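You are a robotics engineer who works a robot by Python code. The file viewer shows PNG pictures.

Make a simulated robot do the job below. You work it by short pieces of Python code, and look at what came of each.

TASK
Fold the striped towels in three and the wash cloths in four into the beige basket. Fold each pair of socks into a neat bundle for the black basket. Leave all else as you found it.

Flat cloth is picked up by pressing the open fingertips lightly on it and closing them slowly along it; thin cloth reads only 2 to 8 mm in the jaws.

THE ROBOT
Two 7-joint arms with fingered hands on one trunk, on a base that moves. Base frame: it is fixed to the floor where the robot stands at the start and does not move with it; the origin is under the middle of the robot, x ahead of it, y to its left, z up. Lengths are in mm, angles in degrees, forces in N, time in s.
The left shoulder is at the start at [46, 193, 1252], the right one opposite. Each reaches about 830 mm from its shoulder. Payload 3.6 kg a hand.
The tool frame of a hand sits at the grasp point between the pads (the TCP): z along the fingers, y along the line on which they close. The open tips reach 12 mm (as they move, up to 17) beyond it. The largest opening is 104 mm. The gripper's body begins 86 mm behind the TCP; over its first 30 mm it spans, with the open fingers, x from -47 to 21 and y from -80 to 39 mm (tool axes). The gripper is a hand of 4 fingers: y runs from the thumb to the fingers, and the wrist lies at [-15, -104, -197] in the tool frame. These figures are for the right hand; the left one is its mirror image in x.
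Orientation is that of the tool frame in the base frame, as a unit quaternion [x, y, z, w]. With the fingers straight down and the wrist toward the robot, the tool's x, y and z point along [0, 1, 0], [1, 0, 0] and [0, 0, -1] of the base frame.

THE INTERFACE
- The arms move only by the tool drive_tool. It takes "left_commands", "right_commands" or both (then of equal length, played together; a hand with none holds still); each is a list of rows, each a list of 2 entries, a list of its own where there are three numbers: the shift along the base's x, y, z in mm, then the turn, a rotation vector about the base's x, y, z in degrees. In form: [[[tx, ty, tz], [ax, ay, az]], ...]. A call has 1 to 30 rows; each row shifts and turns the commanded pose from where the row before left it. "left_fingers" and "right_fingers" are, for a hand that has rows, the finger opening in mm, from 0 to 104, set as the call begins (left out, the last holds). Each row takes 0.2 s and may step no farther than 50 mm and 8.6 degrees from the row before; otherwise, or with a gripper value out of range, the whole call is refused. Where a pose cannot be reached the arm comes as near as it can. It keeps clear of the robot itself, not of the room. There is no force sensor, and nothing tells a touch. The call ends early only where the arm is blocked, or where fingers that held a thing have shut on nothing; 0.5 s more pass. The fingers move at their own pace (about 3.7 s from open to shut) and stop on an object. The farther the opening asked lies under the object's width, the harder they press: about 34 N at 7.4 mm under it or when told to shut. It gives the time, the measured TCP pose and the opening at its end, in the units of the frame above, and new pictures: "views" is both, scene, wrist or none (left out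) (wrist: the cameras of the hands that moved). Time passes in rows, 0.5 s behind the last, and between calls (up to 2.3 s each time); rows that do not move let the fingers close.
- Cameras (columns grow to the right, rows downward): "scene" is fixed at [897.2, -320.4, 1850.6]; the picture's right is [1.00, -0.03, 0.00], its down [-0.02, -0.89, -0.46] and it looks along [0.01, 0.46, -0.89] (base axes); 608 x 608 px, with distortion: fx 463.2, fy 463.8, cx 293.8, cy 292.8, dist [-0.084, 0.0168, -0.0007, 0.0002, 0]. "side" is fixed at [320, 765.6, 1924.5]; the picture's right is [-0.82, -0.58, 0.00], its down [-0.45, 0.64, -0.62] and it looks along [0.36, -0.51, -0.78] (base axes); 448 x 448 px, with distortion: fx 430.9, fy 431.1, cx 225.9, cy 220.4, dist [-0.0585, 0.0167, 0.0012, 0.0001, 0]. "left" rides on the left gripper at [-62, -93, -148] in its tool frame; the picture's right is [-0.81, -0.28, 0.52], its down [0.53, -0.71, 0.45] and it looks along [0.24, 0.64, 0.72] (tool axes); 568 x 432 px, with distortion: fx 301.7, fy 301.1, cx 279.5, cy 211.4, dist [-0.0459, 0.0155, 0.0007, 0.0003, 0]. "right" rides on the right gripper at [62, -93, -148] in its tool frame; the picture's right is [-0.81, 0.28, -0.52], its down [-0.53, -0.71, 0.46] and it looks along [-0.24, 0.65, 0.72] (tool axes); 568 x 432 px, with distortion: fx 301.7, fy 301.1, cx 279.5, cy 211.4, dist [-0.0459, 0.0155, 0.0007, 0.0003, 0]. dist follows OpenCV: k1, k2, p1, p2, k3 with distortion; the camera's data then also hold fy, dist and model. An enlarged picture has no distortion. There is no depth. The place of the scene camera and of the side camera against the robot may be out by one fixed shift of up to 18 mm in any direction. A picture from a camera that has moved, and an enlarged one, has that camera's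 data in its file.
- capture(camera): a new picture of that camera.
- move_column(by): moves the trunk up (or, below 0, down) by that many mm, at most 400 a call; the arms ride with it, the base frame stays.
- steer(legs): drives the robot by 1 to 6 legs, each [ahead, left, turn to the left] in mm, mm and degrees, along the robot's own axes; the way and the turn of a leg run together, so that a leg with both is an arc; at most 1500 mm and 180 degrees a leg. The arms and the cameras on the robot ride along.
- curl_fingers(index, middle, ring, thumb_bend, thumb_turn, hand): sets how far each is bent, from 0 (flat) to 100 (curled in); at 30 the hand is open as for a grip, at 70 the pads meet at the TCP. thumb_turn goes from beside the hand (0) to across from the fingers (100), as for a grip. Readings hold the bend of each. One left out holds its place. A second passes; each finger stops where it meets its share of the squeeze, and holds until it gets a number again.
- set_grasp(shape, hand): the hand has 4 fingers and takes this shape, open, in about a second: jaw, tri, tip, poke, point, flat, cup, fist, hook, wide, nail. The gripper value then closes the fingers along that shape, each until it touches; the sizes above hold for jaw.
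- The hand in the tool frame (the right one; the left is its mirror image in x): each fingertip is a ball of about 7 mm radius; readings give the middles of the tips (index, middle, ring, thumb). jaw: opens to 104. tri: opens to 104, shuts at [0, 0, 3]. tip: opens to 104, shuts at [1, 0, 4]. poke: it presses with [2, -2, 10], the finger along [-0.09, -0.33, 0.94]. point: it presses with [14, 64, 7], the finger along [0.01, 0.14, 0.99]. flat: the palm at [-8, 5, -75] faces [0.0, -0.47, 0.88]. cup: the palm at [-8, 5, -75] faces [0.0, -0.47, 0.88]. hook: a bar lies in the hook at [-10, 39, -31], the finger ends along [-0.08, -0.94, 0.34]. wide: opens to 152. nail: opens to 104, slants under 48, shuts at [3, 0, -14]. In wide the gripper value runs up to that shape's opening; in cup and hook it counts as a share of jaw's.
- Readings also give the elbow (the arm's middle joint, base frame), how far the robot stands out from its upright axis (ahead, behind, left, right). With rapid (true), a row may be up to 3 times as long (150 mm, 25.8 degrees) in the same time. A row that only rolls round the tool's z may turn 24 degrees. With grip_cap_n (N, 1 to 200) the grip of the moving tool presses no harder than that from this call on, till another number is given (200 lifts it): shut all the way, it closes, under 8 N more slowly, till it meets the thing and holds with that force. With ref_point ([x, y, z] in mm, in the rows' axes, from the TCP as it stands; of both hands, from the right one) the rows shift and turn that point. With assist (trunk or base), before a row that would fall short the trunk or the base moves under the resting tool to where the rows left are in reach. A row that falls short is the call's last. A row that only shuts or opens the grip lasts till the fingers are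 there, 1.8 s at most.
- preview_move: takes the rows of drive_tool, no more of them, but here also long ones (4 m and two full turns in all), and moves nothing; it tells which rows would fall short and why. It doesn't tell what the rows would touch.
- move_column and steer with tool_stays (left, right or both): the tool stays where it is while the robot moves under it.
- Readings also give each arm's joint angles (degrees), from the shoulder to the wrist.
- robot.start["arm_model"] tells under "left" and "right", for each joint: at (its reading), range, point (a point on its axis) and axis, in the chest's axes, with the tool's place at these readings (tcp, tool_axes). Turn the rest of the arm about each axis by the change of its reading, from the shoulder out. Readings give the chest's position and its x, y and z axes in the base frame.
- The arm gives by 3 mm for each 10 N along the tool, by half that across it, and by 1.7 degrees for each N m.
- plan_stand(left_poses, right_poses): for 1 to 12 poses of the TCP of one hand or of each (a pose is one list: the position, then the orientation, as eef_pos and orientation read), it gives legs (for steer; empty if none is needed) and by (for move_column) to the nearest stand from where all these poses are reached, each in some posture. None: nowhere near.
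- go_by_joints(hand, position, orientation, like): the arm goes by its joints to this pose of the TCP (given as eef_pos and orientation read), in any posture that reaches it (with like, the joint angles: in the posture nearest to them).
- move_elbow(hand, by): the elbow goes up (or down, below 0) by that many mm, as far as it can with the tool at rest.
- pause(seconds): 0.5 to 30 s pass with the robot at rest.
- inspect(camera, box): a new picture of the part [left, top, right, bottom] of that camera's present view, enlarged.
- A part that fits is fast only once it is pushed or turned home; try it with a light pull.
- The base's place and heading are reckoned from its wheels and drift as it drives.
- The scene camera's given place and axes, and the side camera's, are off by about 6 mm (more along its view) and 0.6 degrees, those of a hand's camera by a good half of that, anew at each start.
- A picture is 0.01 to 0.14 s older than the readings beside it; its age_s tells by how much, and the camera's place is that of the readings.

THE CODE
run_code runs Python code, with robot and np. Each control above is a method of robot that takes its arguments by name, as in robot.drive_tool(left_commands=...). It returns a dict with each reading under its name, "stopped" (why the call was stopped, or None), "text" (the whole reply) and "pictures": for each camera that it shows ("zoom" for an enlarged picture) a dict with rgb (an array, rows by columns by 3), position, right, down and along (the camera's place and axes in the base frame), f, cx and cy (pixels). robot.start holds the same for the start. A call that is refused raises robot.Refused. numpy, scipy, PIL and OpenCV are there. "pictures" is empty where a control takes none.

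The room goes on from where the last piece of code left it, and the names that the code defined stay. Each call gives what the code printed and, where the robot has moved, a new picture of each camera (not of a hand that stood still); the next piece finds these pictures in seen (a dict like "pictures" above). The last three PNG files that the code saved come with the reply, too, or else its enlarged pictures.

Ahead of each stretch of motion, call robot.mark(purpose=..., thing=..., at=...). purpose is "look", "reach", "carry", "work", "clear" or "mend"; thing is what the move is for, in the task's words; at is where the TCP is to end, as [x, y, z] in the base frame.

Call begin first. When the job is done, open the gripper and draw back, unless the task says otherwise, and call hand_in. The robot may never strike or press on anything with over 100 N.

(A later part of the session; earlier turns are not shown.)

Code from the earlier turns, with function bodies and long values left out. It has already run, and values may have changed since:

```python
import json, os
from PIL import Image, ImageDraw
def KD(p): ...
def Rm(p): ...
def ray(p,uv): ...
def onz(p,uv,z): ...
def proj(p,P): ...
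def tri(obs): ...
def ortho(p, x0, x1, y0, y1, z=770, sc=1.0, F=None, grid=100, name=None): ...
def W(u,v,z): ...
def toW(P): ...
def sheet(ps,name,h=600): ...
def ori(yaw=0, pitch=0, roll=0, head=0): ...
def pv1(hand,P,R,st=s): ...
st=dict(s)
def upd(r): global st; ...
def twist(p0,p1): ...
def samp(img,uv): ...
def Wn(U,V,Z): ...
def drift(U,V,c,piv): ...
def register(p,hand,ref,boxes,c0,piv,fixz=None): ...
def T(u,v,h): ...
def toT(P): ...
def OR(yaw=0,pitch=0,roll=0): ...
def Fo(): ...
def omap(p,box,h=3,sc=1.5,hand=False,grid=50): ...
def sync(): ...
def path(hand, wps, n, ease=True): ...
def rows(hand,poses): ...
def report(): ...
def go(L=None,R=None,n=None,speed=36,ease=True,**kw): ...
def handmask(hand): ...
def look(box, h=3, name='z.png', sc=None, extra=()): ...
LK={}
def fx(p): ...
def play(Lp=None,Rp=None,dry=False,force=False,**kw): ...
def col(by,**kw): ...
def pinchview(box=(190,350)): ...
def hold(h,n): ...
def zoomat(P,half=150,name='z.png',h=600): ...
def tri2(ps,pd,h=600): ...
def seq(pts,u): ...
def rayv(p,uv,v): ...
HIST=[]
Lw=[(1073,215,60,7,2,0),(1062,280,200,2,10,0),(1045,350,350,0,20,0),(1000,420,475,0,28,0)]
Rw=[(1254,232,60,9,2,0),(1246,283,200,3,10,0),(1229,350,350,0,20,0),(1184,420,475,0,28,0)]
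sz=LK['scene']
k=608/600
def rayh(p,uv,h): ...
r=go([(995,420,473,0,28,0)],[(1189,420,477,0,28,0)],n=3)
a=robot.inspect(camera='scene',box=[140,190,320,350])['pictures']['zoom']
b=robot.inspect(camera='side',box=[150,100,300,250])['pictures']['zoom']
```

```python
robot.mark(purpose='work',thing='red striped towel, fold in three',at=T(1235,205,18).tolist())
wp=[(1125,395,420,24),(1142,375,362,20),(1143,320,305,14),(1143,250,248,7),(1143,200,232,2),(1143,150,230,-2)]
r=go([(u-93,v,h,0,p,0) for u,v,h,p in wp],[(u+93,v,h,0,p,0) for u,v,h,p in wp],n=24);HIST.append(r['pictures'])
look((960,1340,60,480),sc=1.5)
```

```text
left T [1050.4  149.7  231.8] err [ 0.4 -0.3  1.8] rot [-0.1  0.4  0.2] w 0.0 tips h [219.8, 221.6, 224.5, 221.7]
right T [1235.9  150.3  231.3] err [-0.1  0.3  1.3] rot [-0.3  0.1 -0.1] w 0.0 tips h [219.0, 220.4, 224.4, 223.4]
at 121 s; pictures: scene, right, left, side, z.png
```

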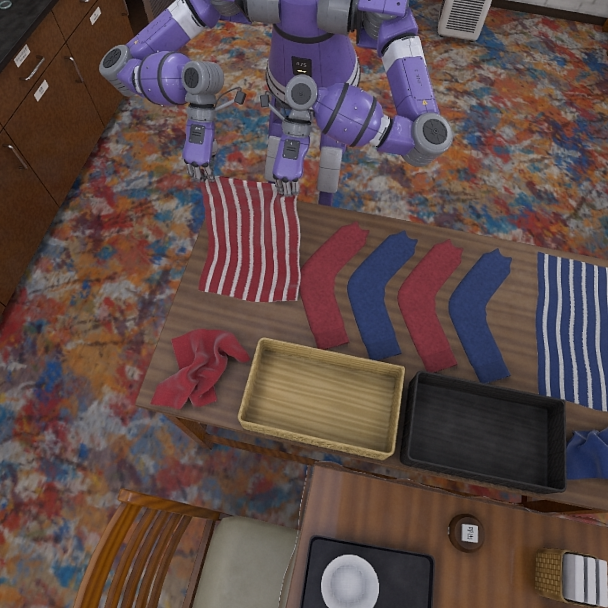

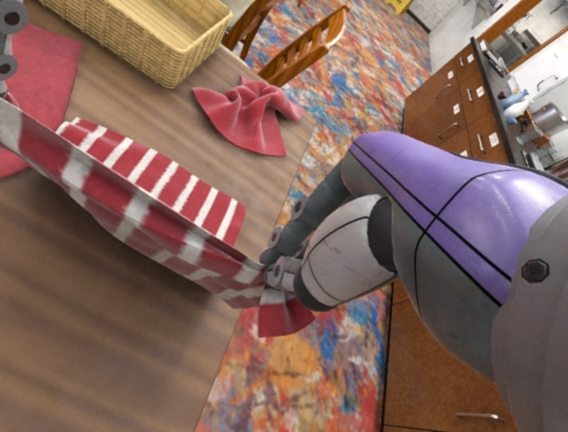

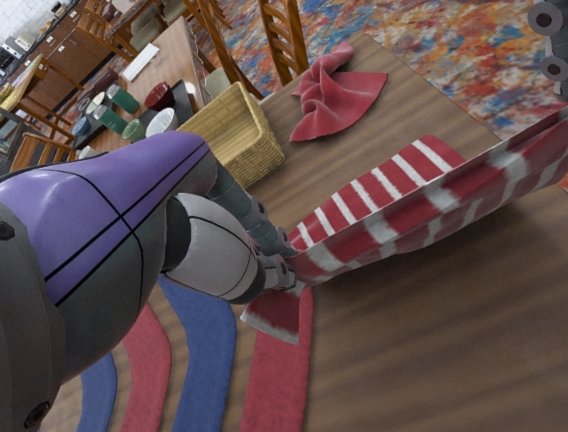

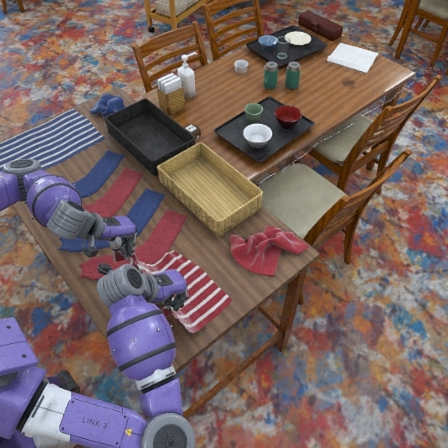

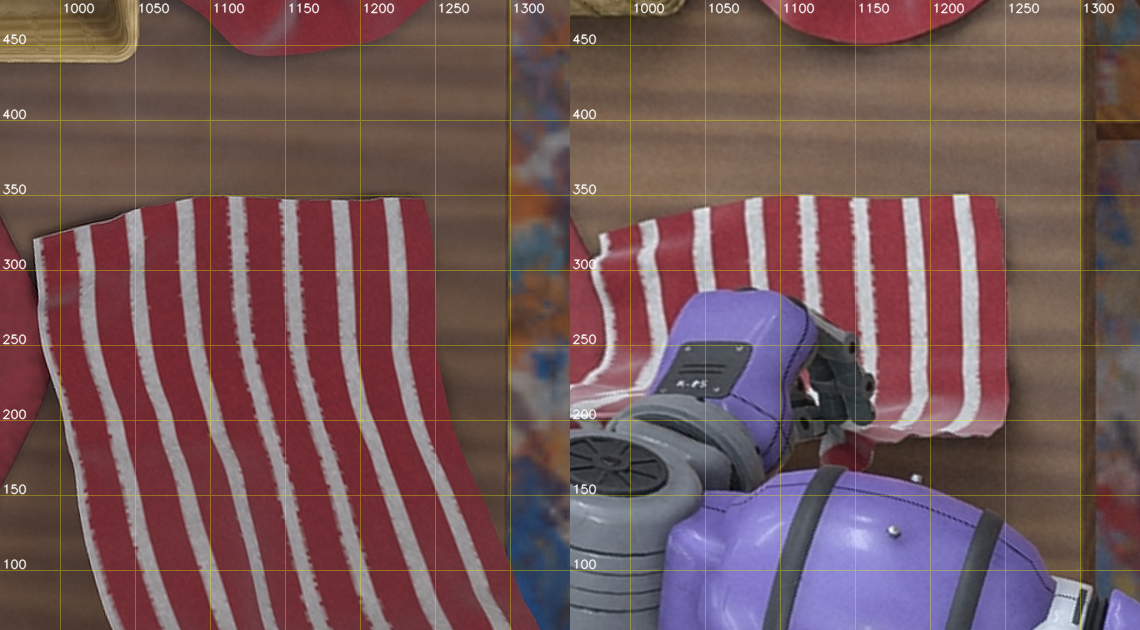

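```python
def two(c,half,yaw=0,dh=0,dv=0,pitch=0):
    # c: centre (u,v,h); the hands' line turned by yaw; right hand dh higher, dv farther
    a=np.radians(yaw);hu=np.sqrt(half**2-(dh/2)**2-(dv/2)**2);e=np.array([np.cos(a),np.sin(a),0]);f=np.array([-np.sin(a),np.cos(a),0]);d=hu*e+dv/2*f+np.array([0,0,dh/2]);c=np.array(c,float)
    return tuple(c-d)+(yaw,pitch,0),tuple(c+d)+(yaw,pitch,0)
def go2(wps,**kw): return go([w[0] for w in wps],[w[1] for w in wps],**kw)
uc=lambda v:1115+0.052*(348-v)
r=go2([two((uc(185)+8,185,243),93,2,10),two((uc(218),218,243),93,3,16,0,3),two((uc(245),245,208),93,3,16,0,3),two((uc(300),300,150),93,3,16,0,3),two((uc(343),343,105),93,3,16,0,3)],n=18);HIST.append(r['pictures'])
look((940,1320,100,480),sc=1.3,extra=('left','right'))
```

```text
left T [1023.6  338.3   99. ] err [0.9 0.2 2. ] rot [ 0.  -0.1 -0.2] w 0.0 tips h [87.4, 89.1, 91.9, 88.4]
right T [1208.   348.5  114. ] err [0.2 0.6 1. ] rot [-0.1  0.4 -0.2] w 0.0 tips h [102.2, 103.2, 107.3, 105.8]
at 125 s; pictures: scene, right, left, side, z.png
```

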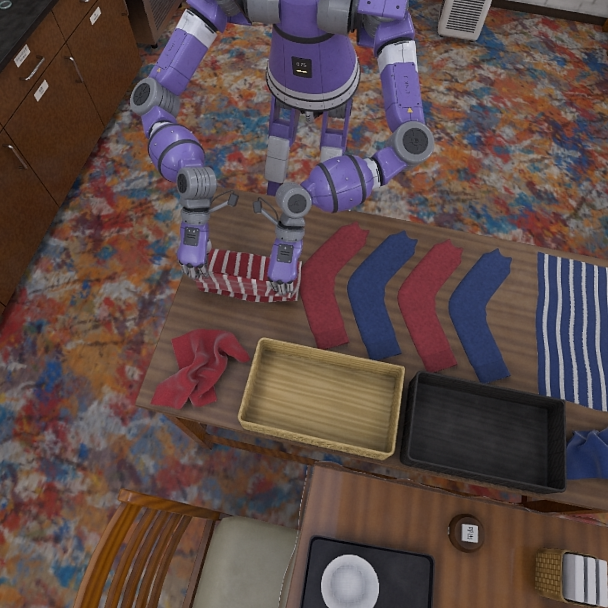

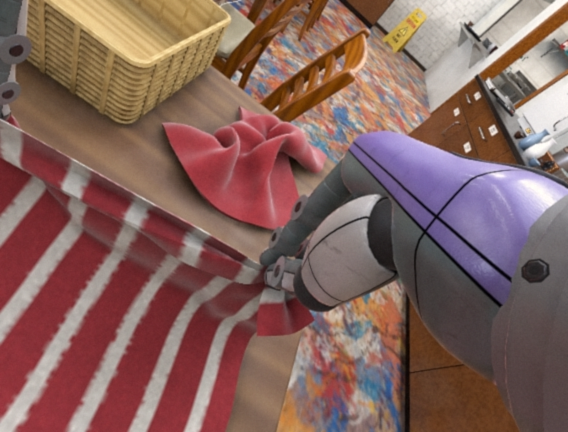

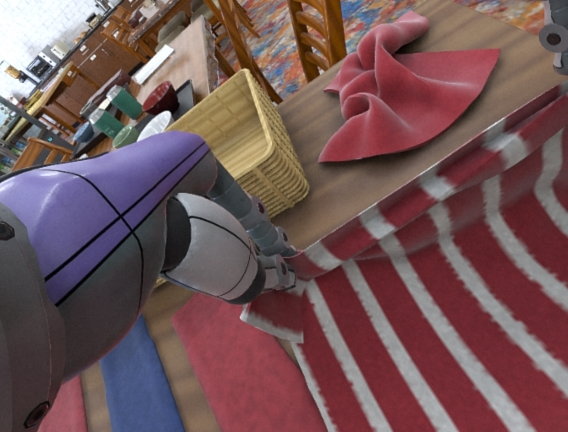

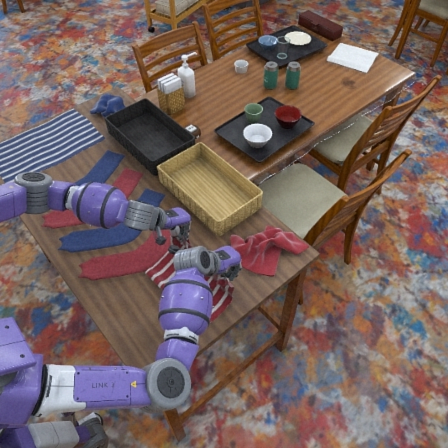

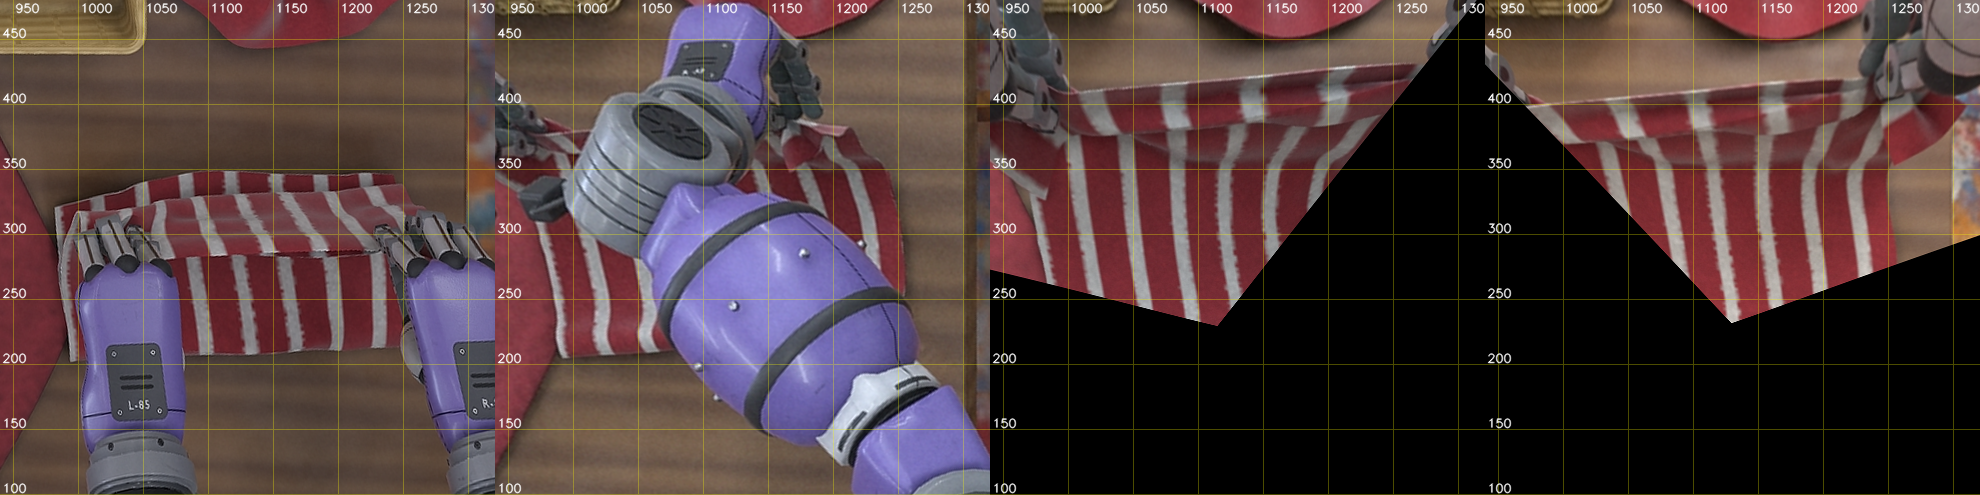

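```python
r=go2([two((uc(343),342,94),93,3,16,0,2),two((uc(315),315,68),93,3,13,-4,1),two((uc(280),280,36),93,3,6,-10,0),two((uc(258),258,18),93,3,0,-14,0)],n=10);HIST.append(r['pictures'])
look((940,1320,120,420),sc=1.7);pinchview()
```

```text
left T [1027.3  260.3   19.9] err [0.6 0.1 1.9] rot [-0.2  0.5  0.1] w 0.0 tips h [8.1, 9.8, 12.6, 9.5]
right T [1212.8  256.1   19.3] err [0.1 0.2 1.3] rot [-0.2  0.2 -0.3] w 0.0 tips h [7.2, 8.4, 12.5, 11.3]
at 128 s; pictures: scene, right, left, side, z.png, z1.png
```

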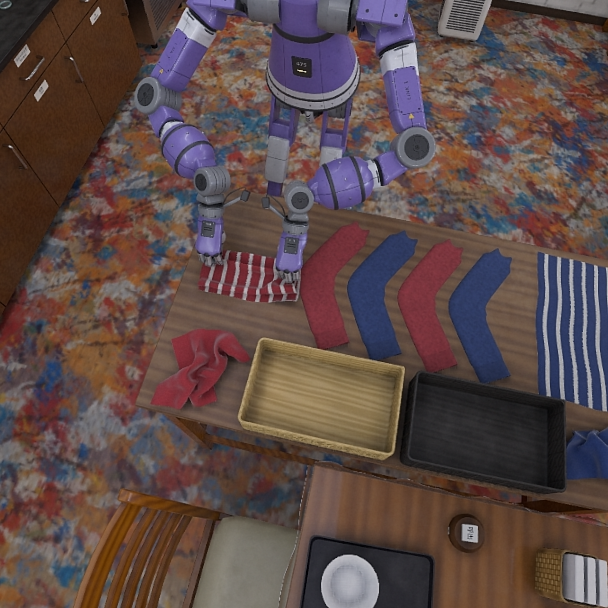

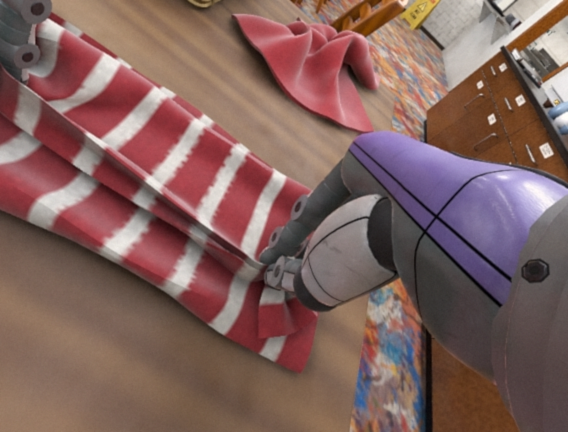

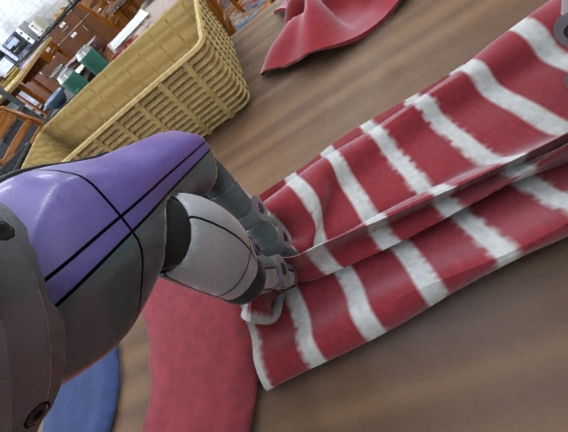

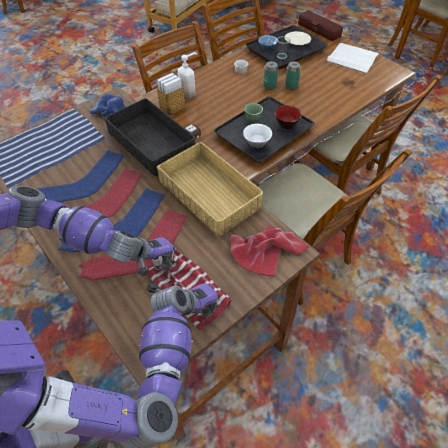

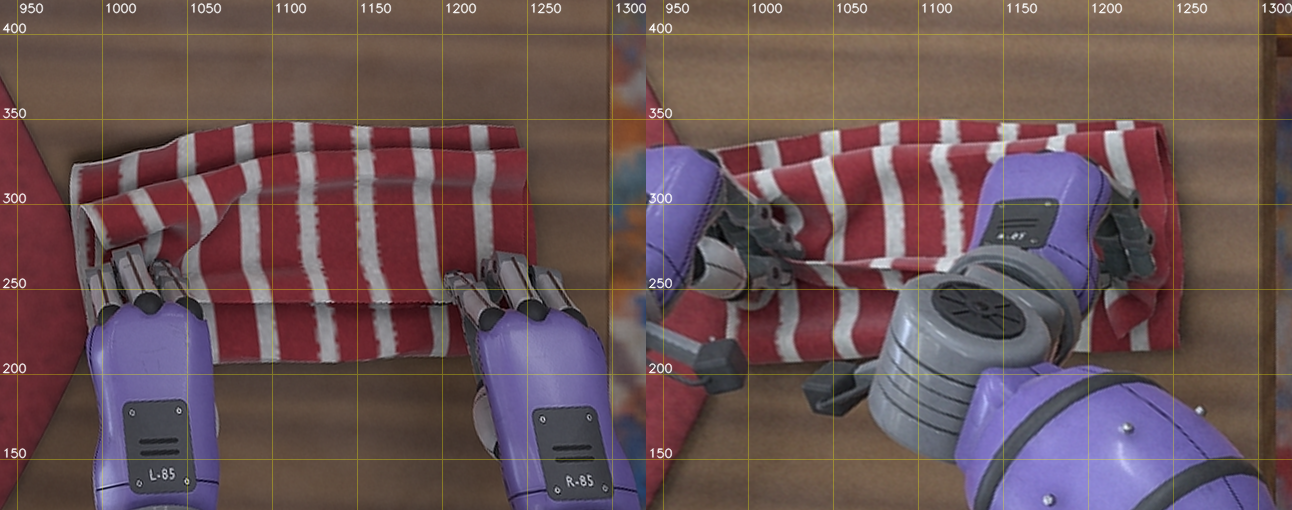

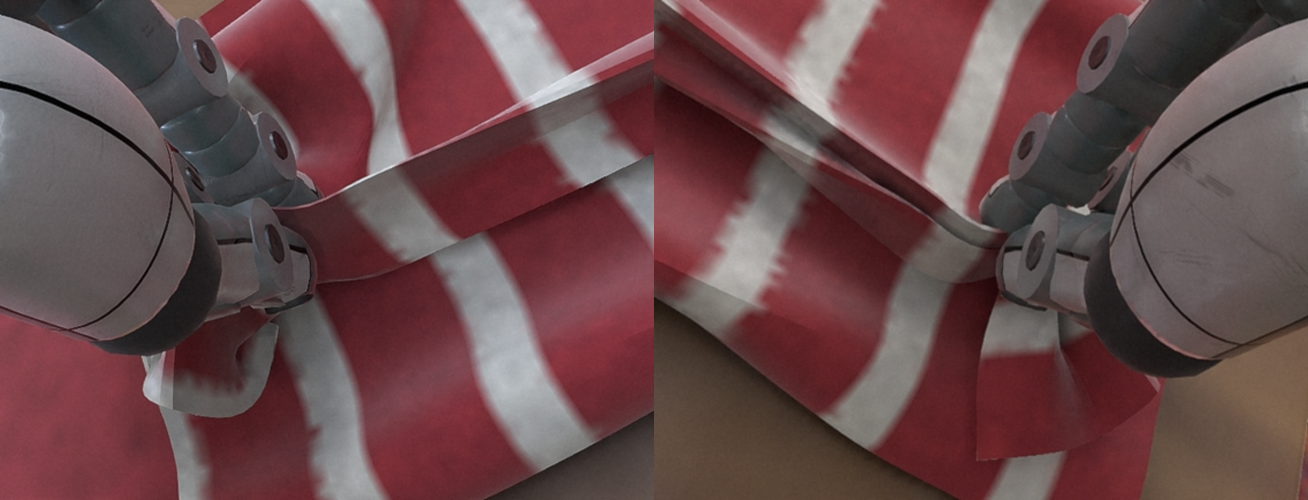

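```python
def two2(c,**k): return two(c,93,3,**k)
r=go2([two2((uc(252),252,36),dv=-10,pitch=-10),two2((uc(243),243,50),dv=-8,pitch=-24),two2((uc(244),244,40),dv=-8,pitch=-24),two2((uc(252),252,27),dv=-8,pitch=-16),two2((uc(258),258,17),dv=-8,pitch=-4)],n=11);HIST.append(r['pictures'])
look((940,1320,120,420),sc=1.7);pinchview()
```

```text
left T [1027.7  256.6   19.4] err [ 1.  -0.6  2.4] rot [ 0.3  0.3 -0. ] w 0.0 tips h [7.1, 9.2, 12.2, 10.6]
right T [1212.5  258.7   19.5] err [-0.1 -0.2  2.5] rot [-0.2  0.3 -0. ] w 0.0 tips h [7.0, 8.6, 12.7, 11.8]
at 130 s; pictures: scene, right, left, side, z.png, z1.png
```

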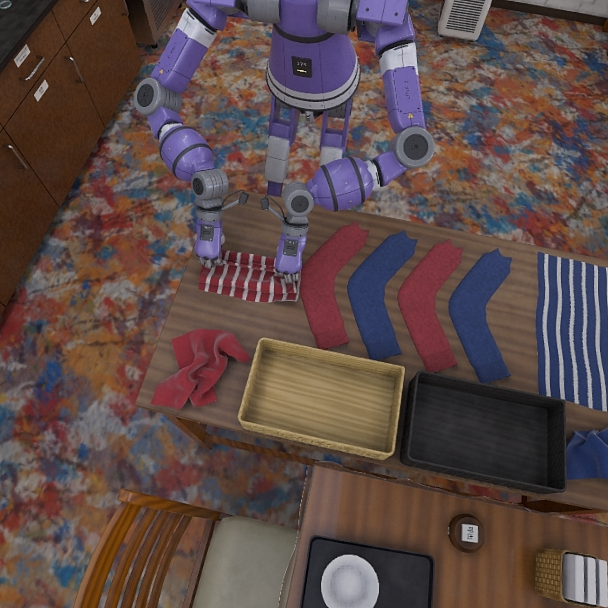

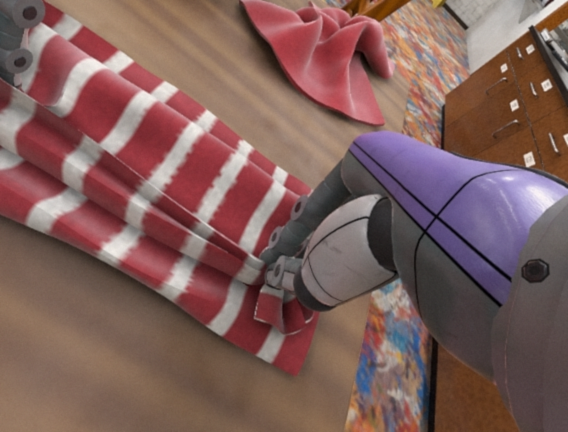

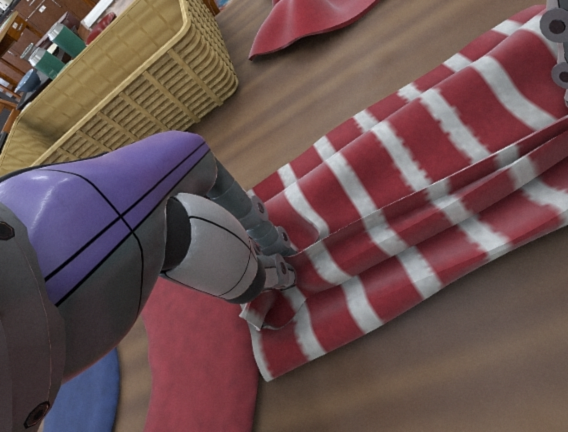

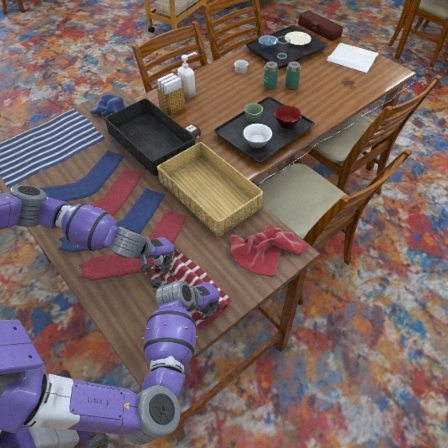

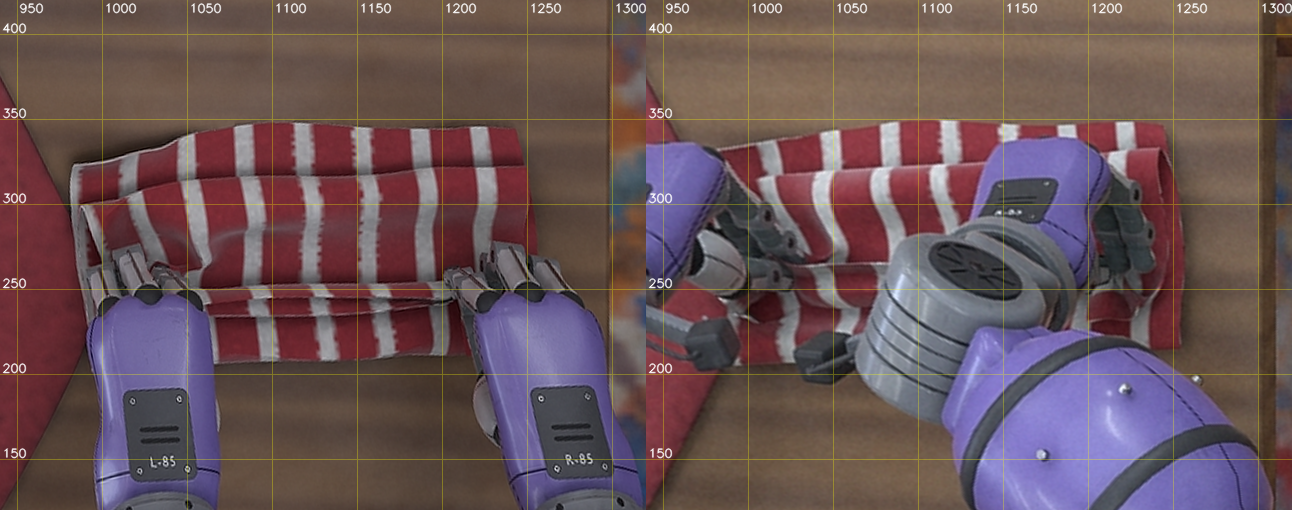

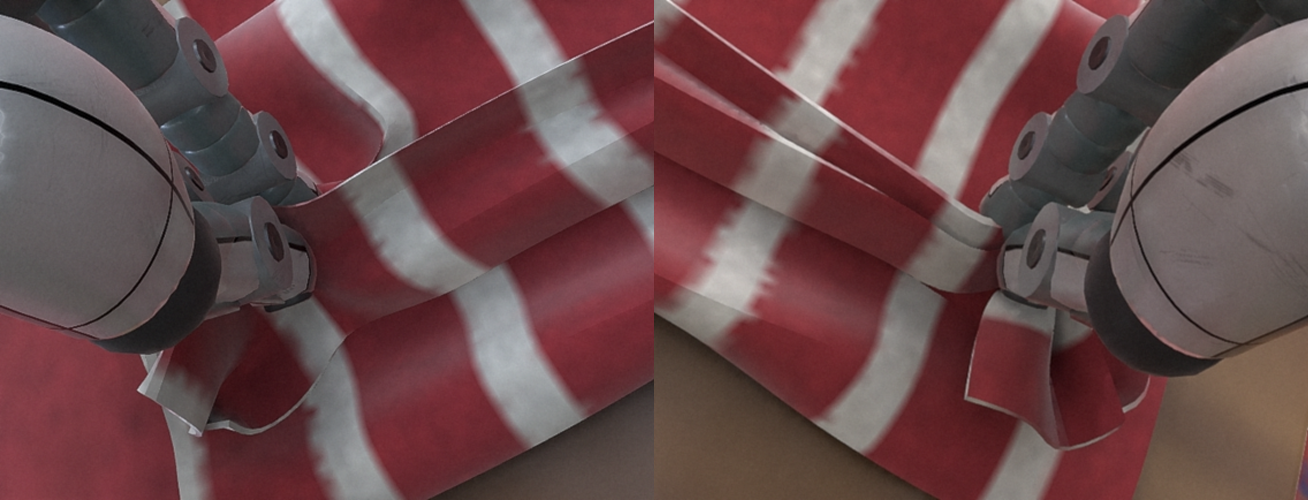

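```python
w=[two2((uc(275),275,62),dv=-6,dh=4,pitch=-8),two2((uc(310),310,100),dv=0,dh=8,pitch=-4),two2((uc(352),352,108),dv=0,dh=8,pitch=0),two2((uc(352),352,94),dv=0,dh=8,pitch=0)]
r=go2(w,n=10);HIST.append(r['pictures'])
look((940,1320,120,420),sc=1.7,name='z0.png')
w=[two2((uc(330),330,90),dv=-2,dh=7,pitch=-4),two2((uc(298),298,80),dv=-4,dh=6,pitch=-14),two2((uc(274),274,58),dv=-7,dh=3,pitch=-24),two2((uc(264),264,38),dv=-8,pitch=-22),two2((uc(264),264,26),dv=-8,pitch=-14),two2((uc(265),265,16.5),dv=-8,pitch=-3)]
r=go2(w,n=13);HIST.append(r['pictures'])
look((940,1320,120,420),sc=1.7);pinchview()
```

```text
left T [1022.6  347.4   91.9] err [0.6 0.3 1.9] rot [ 0.3 -0.1 -0. ] w 0.0 tips h [80.0, 81.9, 84.8, 82.8]
right T [1207.8  357.5   99.7] err [0.3 0.7 1.7] rot [ 0.1  0.1 -0.3] w 0.0 tips h [87.6, 88.8, 92.9, 91.7]
left T [1027.8  263.4   18.7] err [ 1.5 -0.7  2.2] rot [0.1 0.3 0.1] w 0.0 tips h [6.5, 8.5, 11.5, 9.8]
right T [1212.1  265.5   18.8] err [-0.2 -0.3  2.3] rot [-0.1 -0.1 -0.1] w 0.0 tips h [6.5, 7.8, 11.8, 10.9]
at 136 s; pictures: scene, right, left, side, z0.png, z.png, z1.png
```

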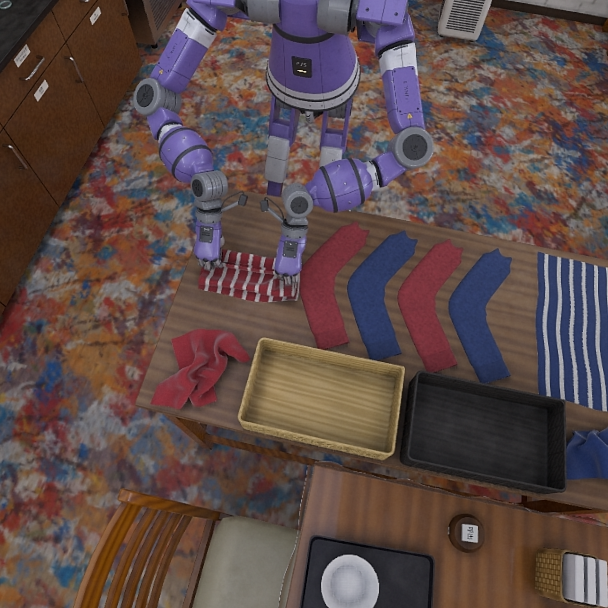

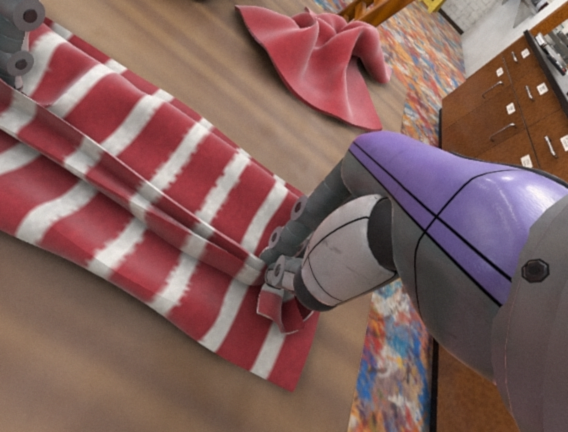

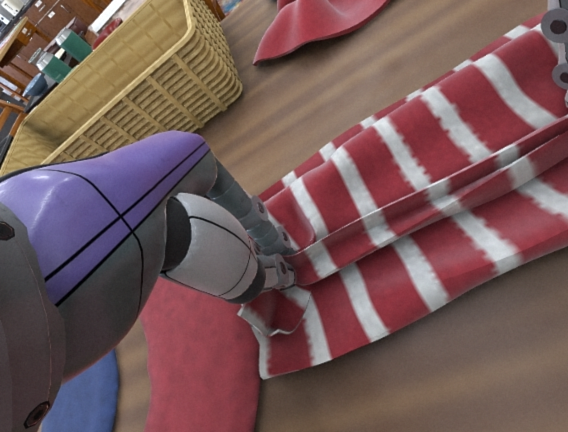

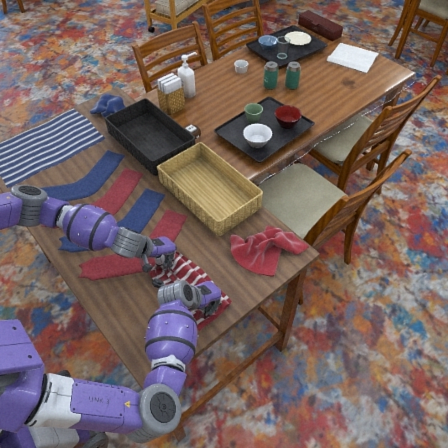

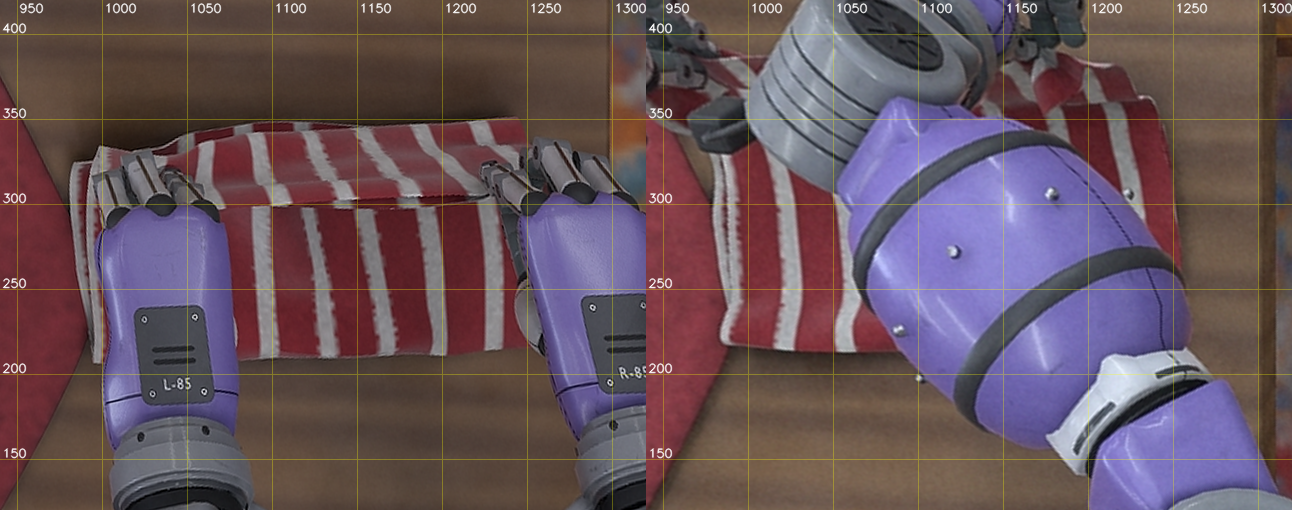

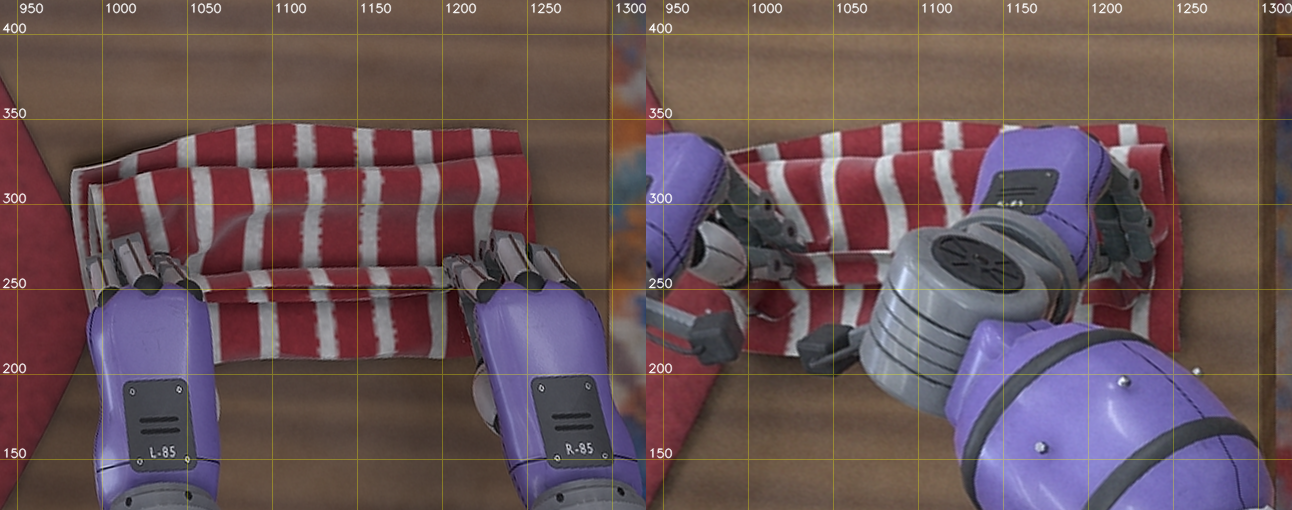

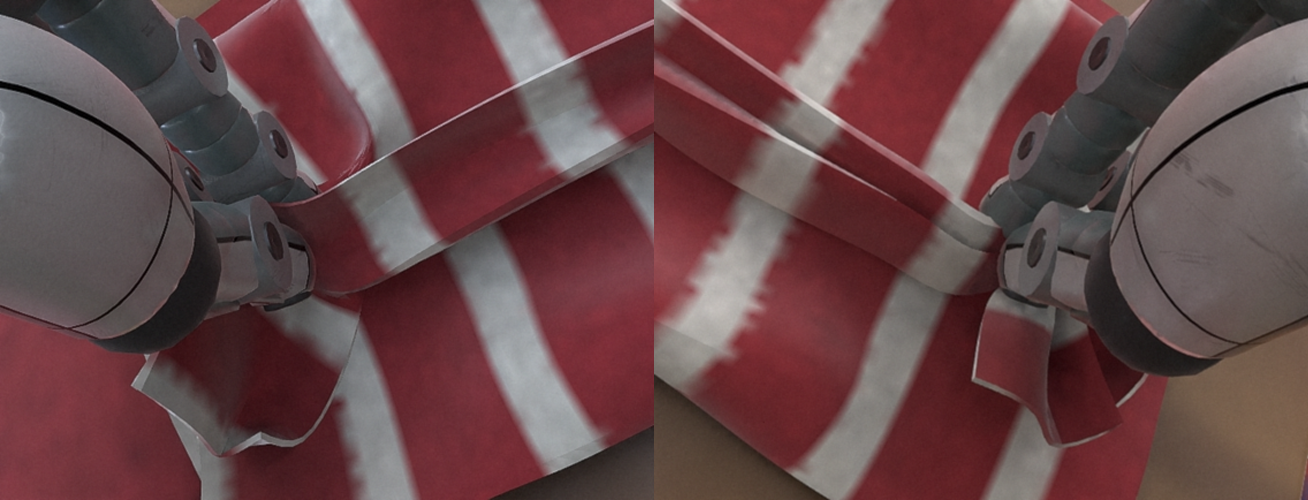

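```python
robot.mark(purpose='clear',thing='red striped towel',at=T(1212,235,60).tolist())
pts=[(263,14,0),(259,13.5,1.5),(254,13.5,2),(249,13.5,2),(245,13.7,2.5),(242,14,2.5),(241,26,2.5),(239,45,2),(236,60,1),(234,66,0)]
ws=[two2((uc(v),v,h),dv=-8+0.8*i,pitch=p) for i,(v,h,p) in enumerate(pts)]
def pl(ws,k): return [(T(*w[k][:3]),OR(*w[k][3:])) for w in ws]
r=play(pl(ws,0),pl(ws,1),lf=60,rf=60);HIST.append(r['pictures'])
look((940,1320,120,420),sc=1.25,extra=('left','right'))
```

```text
left T [1028.3  229.5   68.4] err [ 0.3 -0.   2.4] rot [-0.2  0.2 -0. ] w 60.0 tips h [57.6, 57.5, 61.8, 57.4]
right T [1214.8  238.    67.3] err [ 0.9 -0.4  1.3] rot [-0.1  0.2 -0.2] w 59.2 tips h [56.8, 56.0, 60.3, 57.1]
at 138 s; pictures: scene, right, left, side, z.png
```

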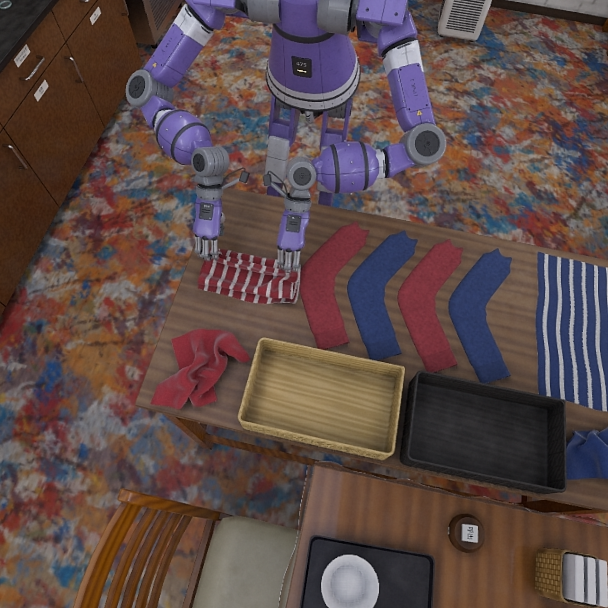

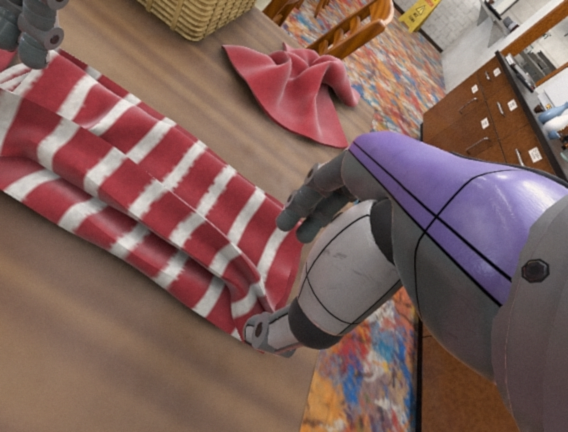

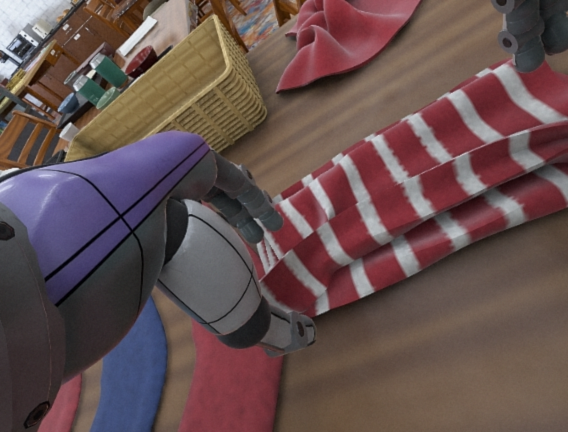

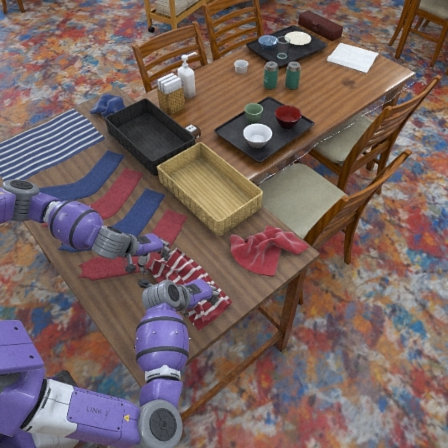

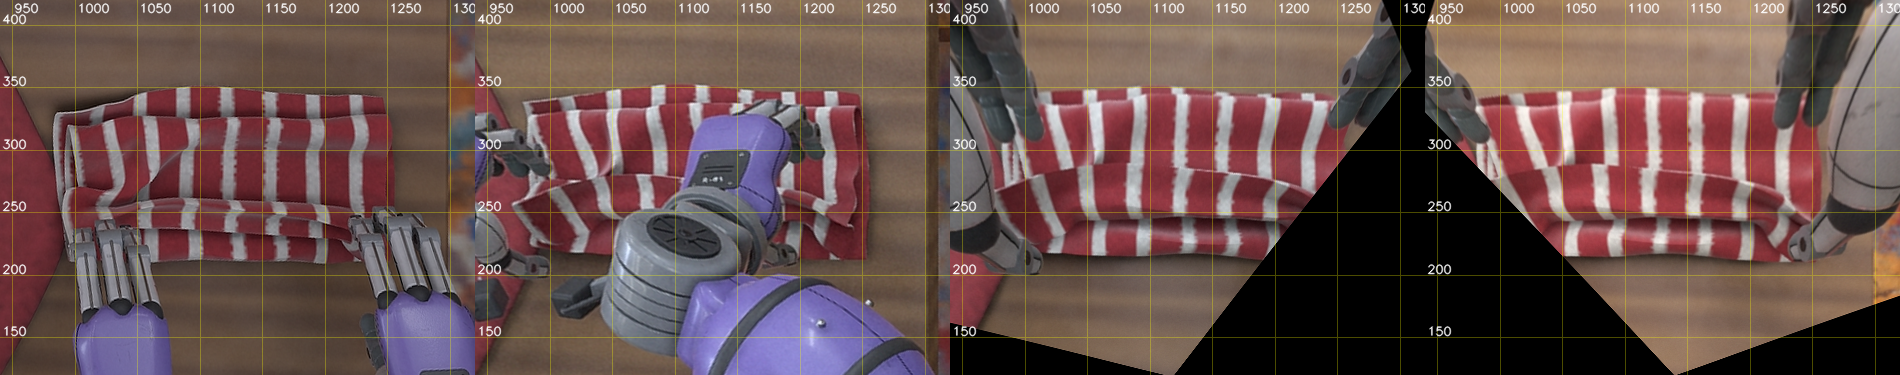

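```python
a=robot.inspect(camera='left',box=[250,30,568,348])['pictures']['zoom']
b=robot.inspect(camera='right',box=[0,30,320,350])['pictures']['zoom']
sheet([a,b],'z1.png',h=640)
zoomat((1118,275,10),165,h=700)
```

```text
at 138 s; pictures: z1.png, z.png
```

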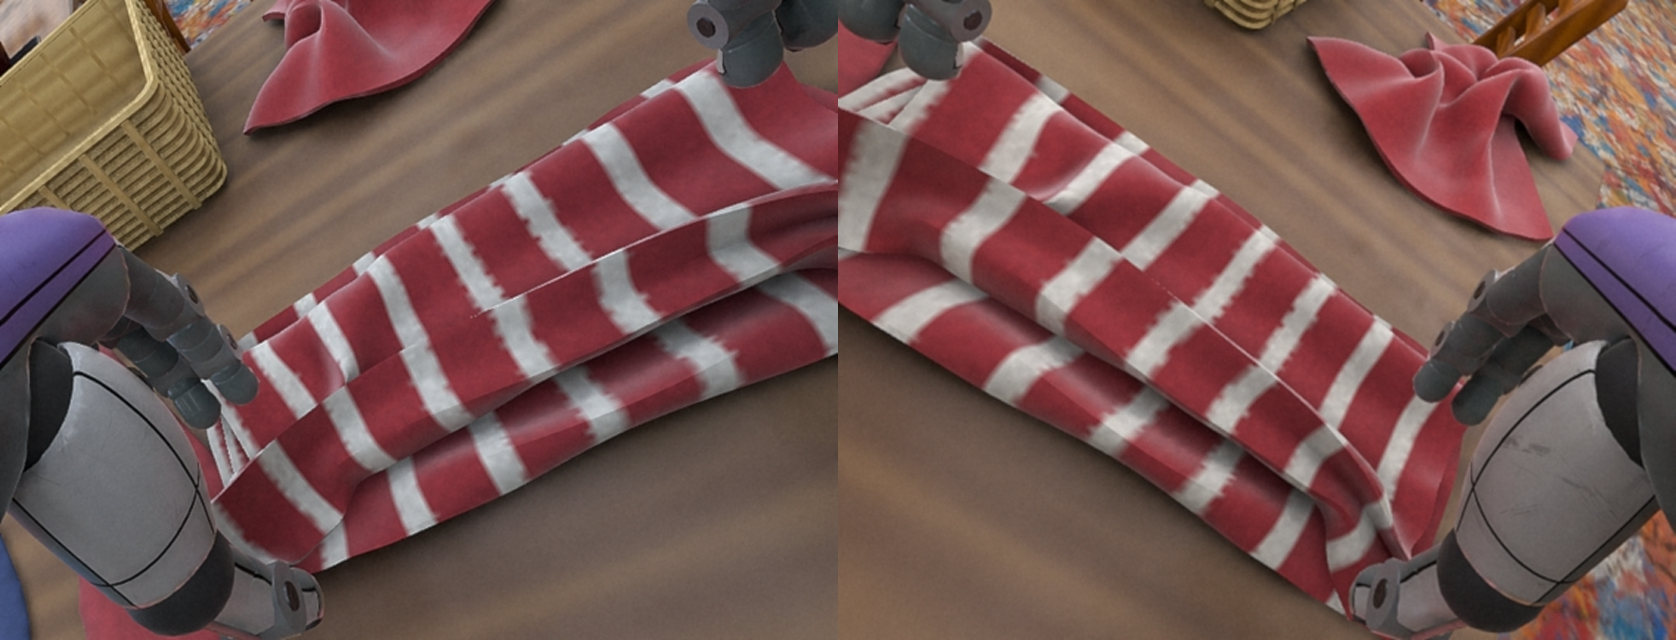

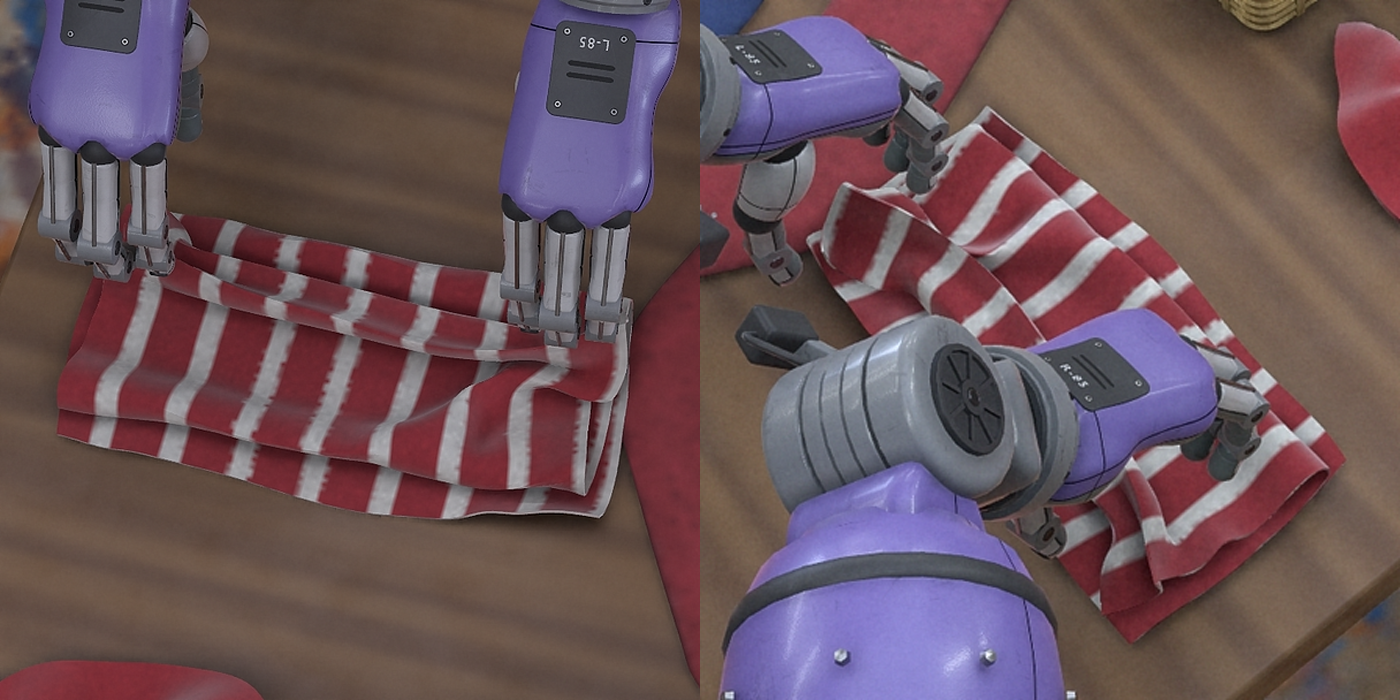

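```python
robot.mark(purpose='reach',thing='folded red towel, near edge',at=T(1211,238,13).tolist())
# tips 74 apart: thumb outside the crease, fingers behind the ridge
r=go([(1031,241,44,2,3,0),(1031,241,11.8,2,3,0)],[(1212,238,44,2,3,0),(1212,238,11.8,2,3,0)],n=6,lf=64,rf=56)
pinchview((170,380))
```

```text
left T [1031.6  241.1   14. ] err [0.6 0.1 2.2] rot [-0.1  0.1  0.2] w 64.1 tips h [5.9, 4.6, 8.9, 1.6]
right T [1213.2  237.9   12.9] err [ 1.2 -0.1  1.1] rot [ 0.   0.2 -0.3] w 56.0 tips h [3.2, 4.2, 8.5, 1.3]
at 140 s; pictures: scene, right, left, side, z1.png
```

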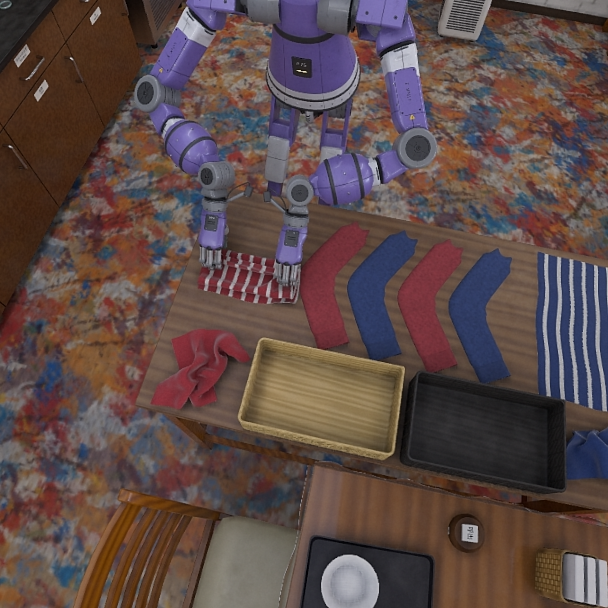

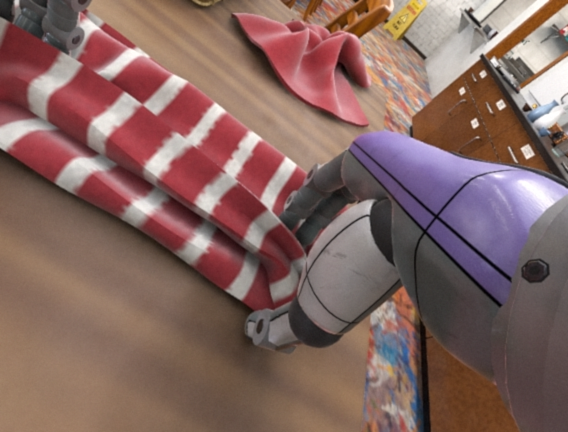

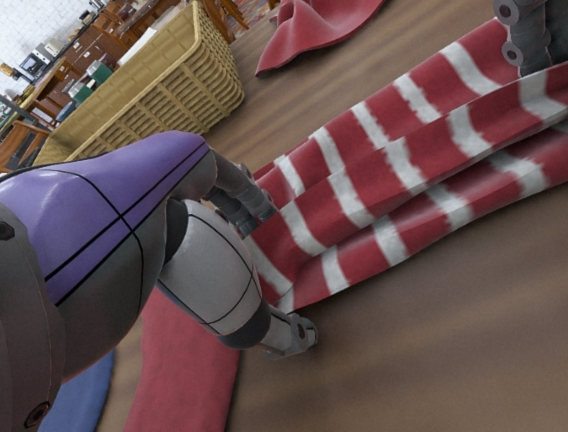

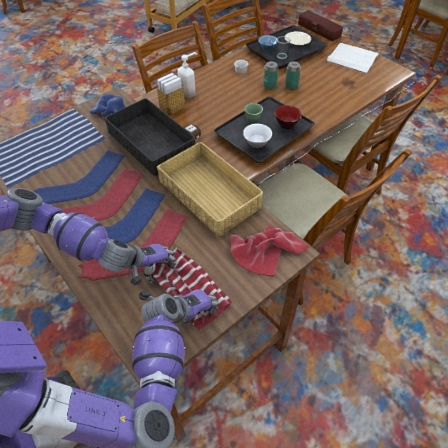

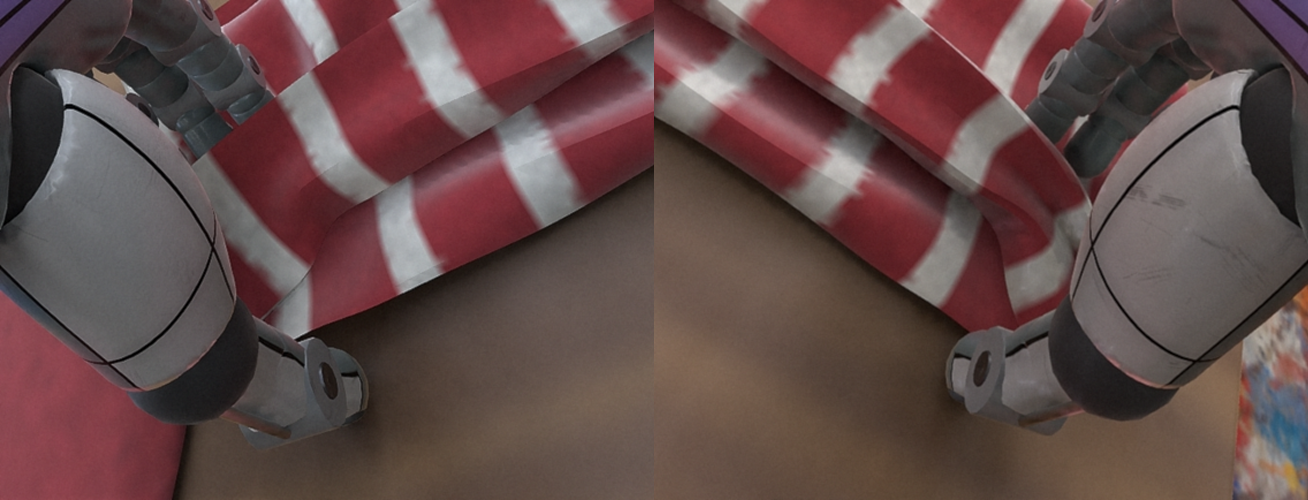

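```python
robot.mark(purpose='carry',thing='folded red towel to the beige basket',at=T(959,560,22).tolist())
f=lambda k,n:min(1,k/n)
Lp=[(T(1031-f(k,12),241+26*f(k,12),10.8-0.3*f(k,12)),OR(2,3+4*f(k,12))) for k in range(1,15)]
Rp=[(T(1212-f(k,11),238+23*f(k,11),11.2-0.4*f(k,11)),OR(2,3+4*f(k,11))) for k in range(1,15)]
r=play(Lp,Rp,lf=0,rf=0);HIST.append(r['pictures'])
pinchview((170,380));os.replace('z1.png','z0.png');Image.open('z0.png').save('z0.png')
print(st['left_fingertips'],st['right_fingertips'])
```

```text
left T [1030.4  265.6   13.6] err [ 0.4 -1.4  3.1] rot [ 0.   0.4 -0.1] w 0.0 tips h [2.4, 3.6, 6.4, 1.6]
right T [1210.7  261.7   16. ] err [-0.3  0.7  5.2] rot [-0.5  0.  -0.1] w 0.0 tips h [5.5, 4.2, 8.6, 3.0]
[[-5.9, 0.2, 4.3], [12.4, -0.2, 2.9], [26.8, 0.1, 0.0], [-1.3, -15.0, 3.2]] [[6.9, 4.7, 4.1], [-11.4, 2.8, 5.2], [-28.2, -0.1, 0.4], [0.3, -11.4, 4.6]]
at 143 s; pictures: scene, right, left, side, z0.png
```

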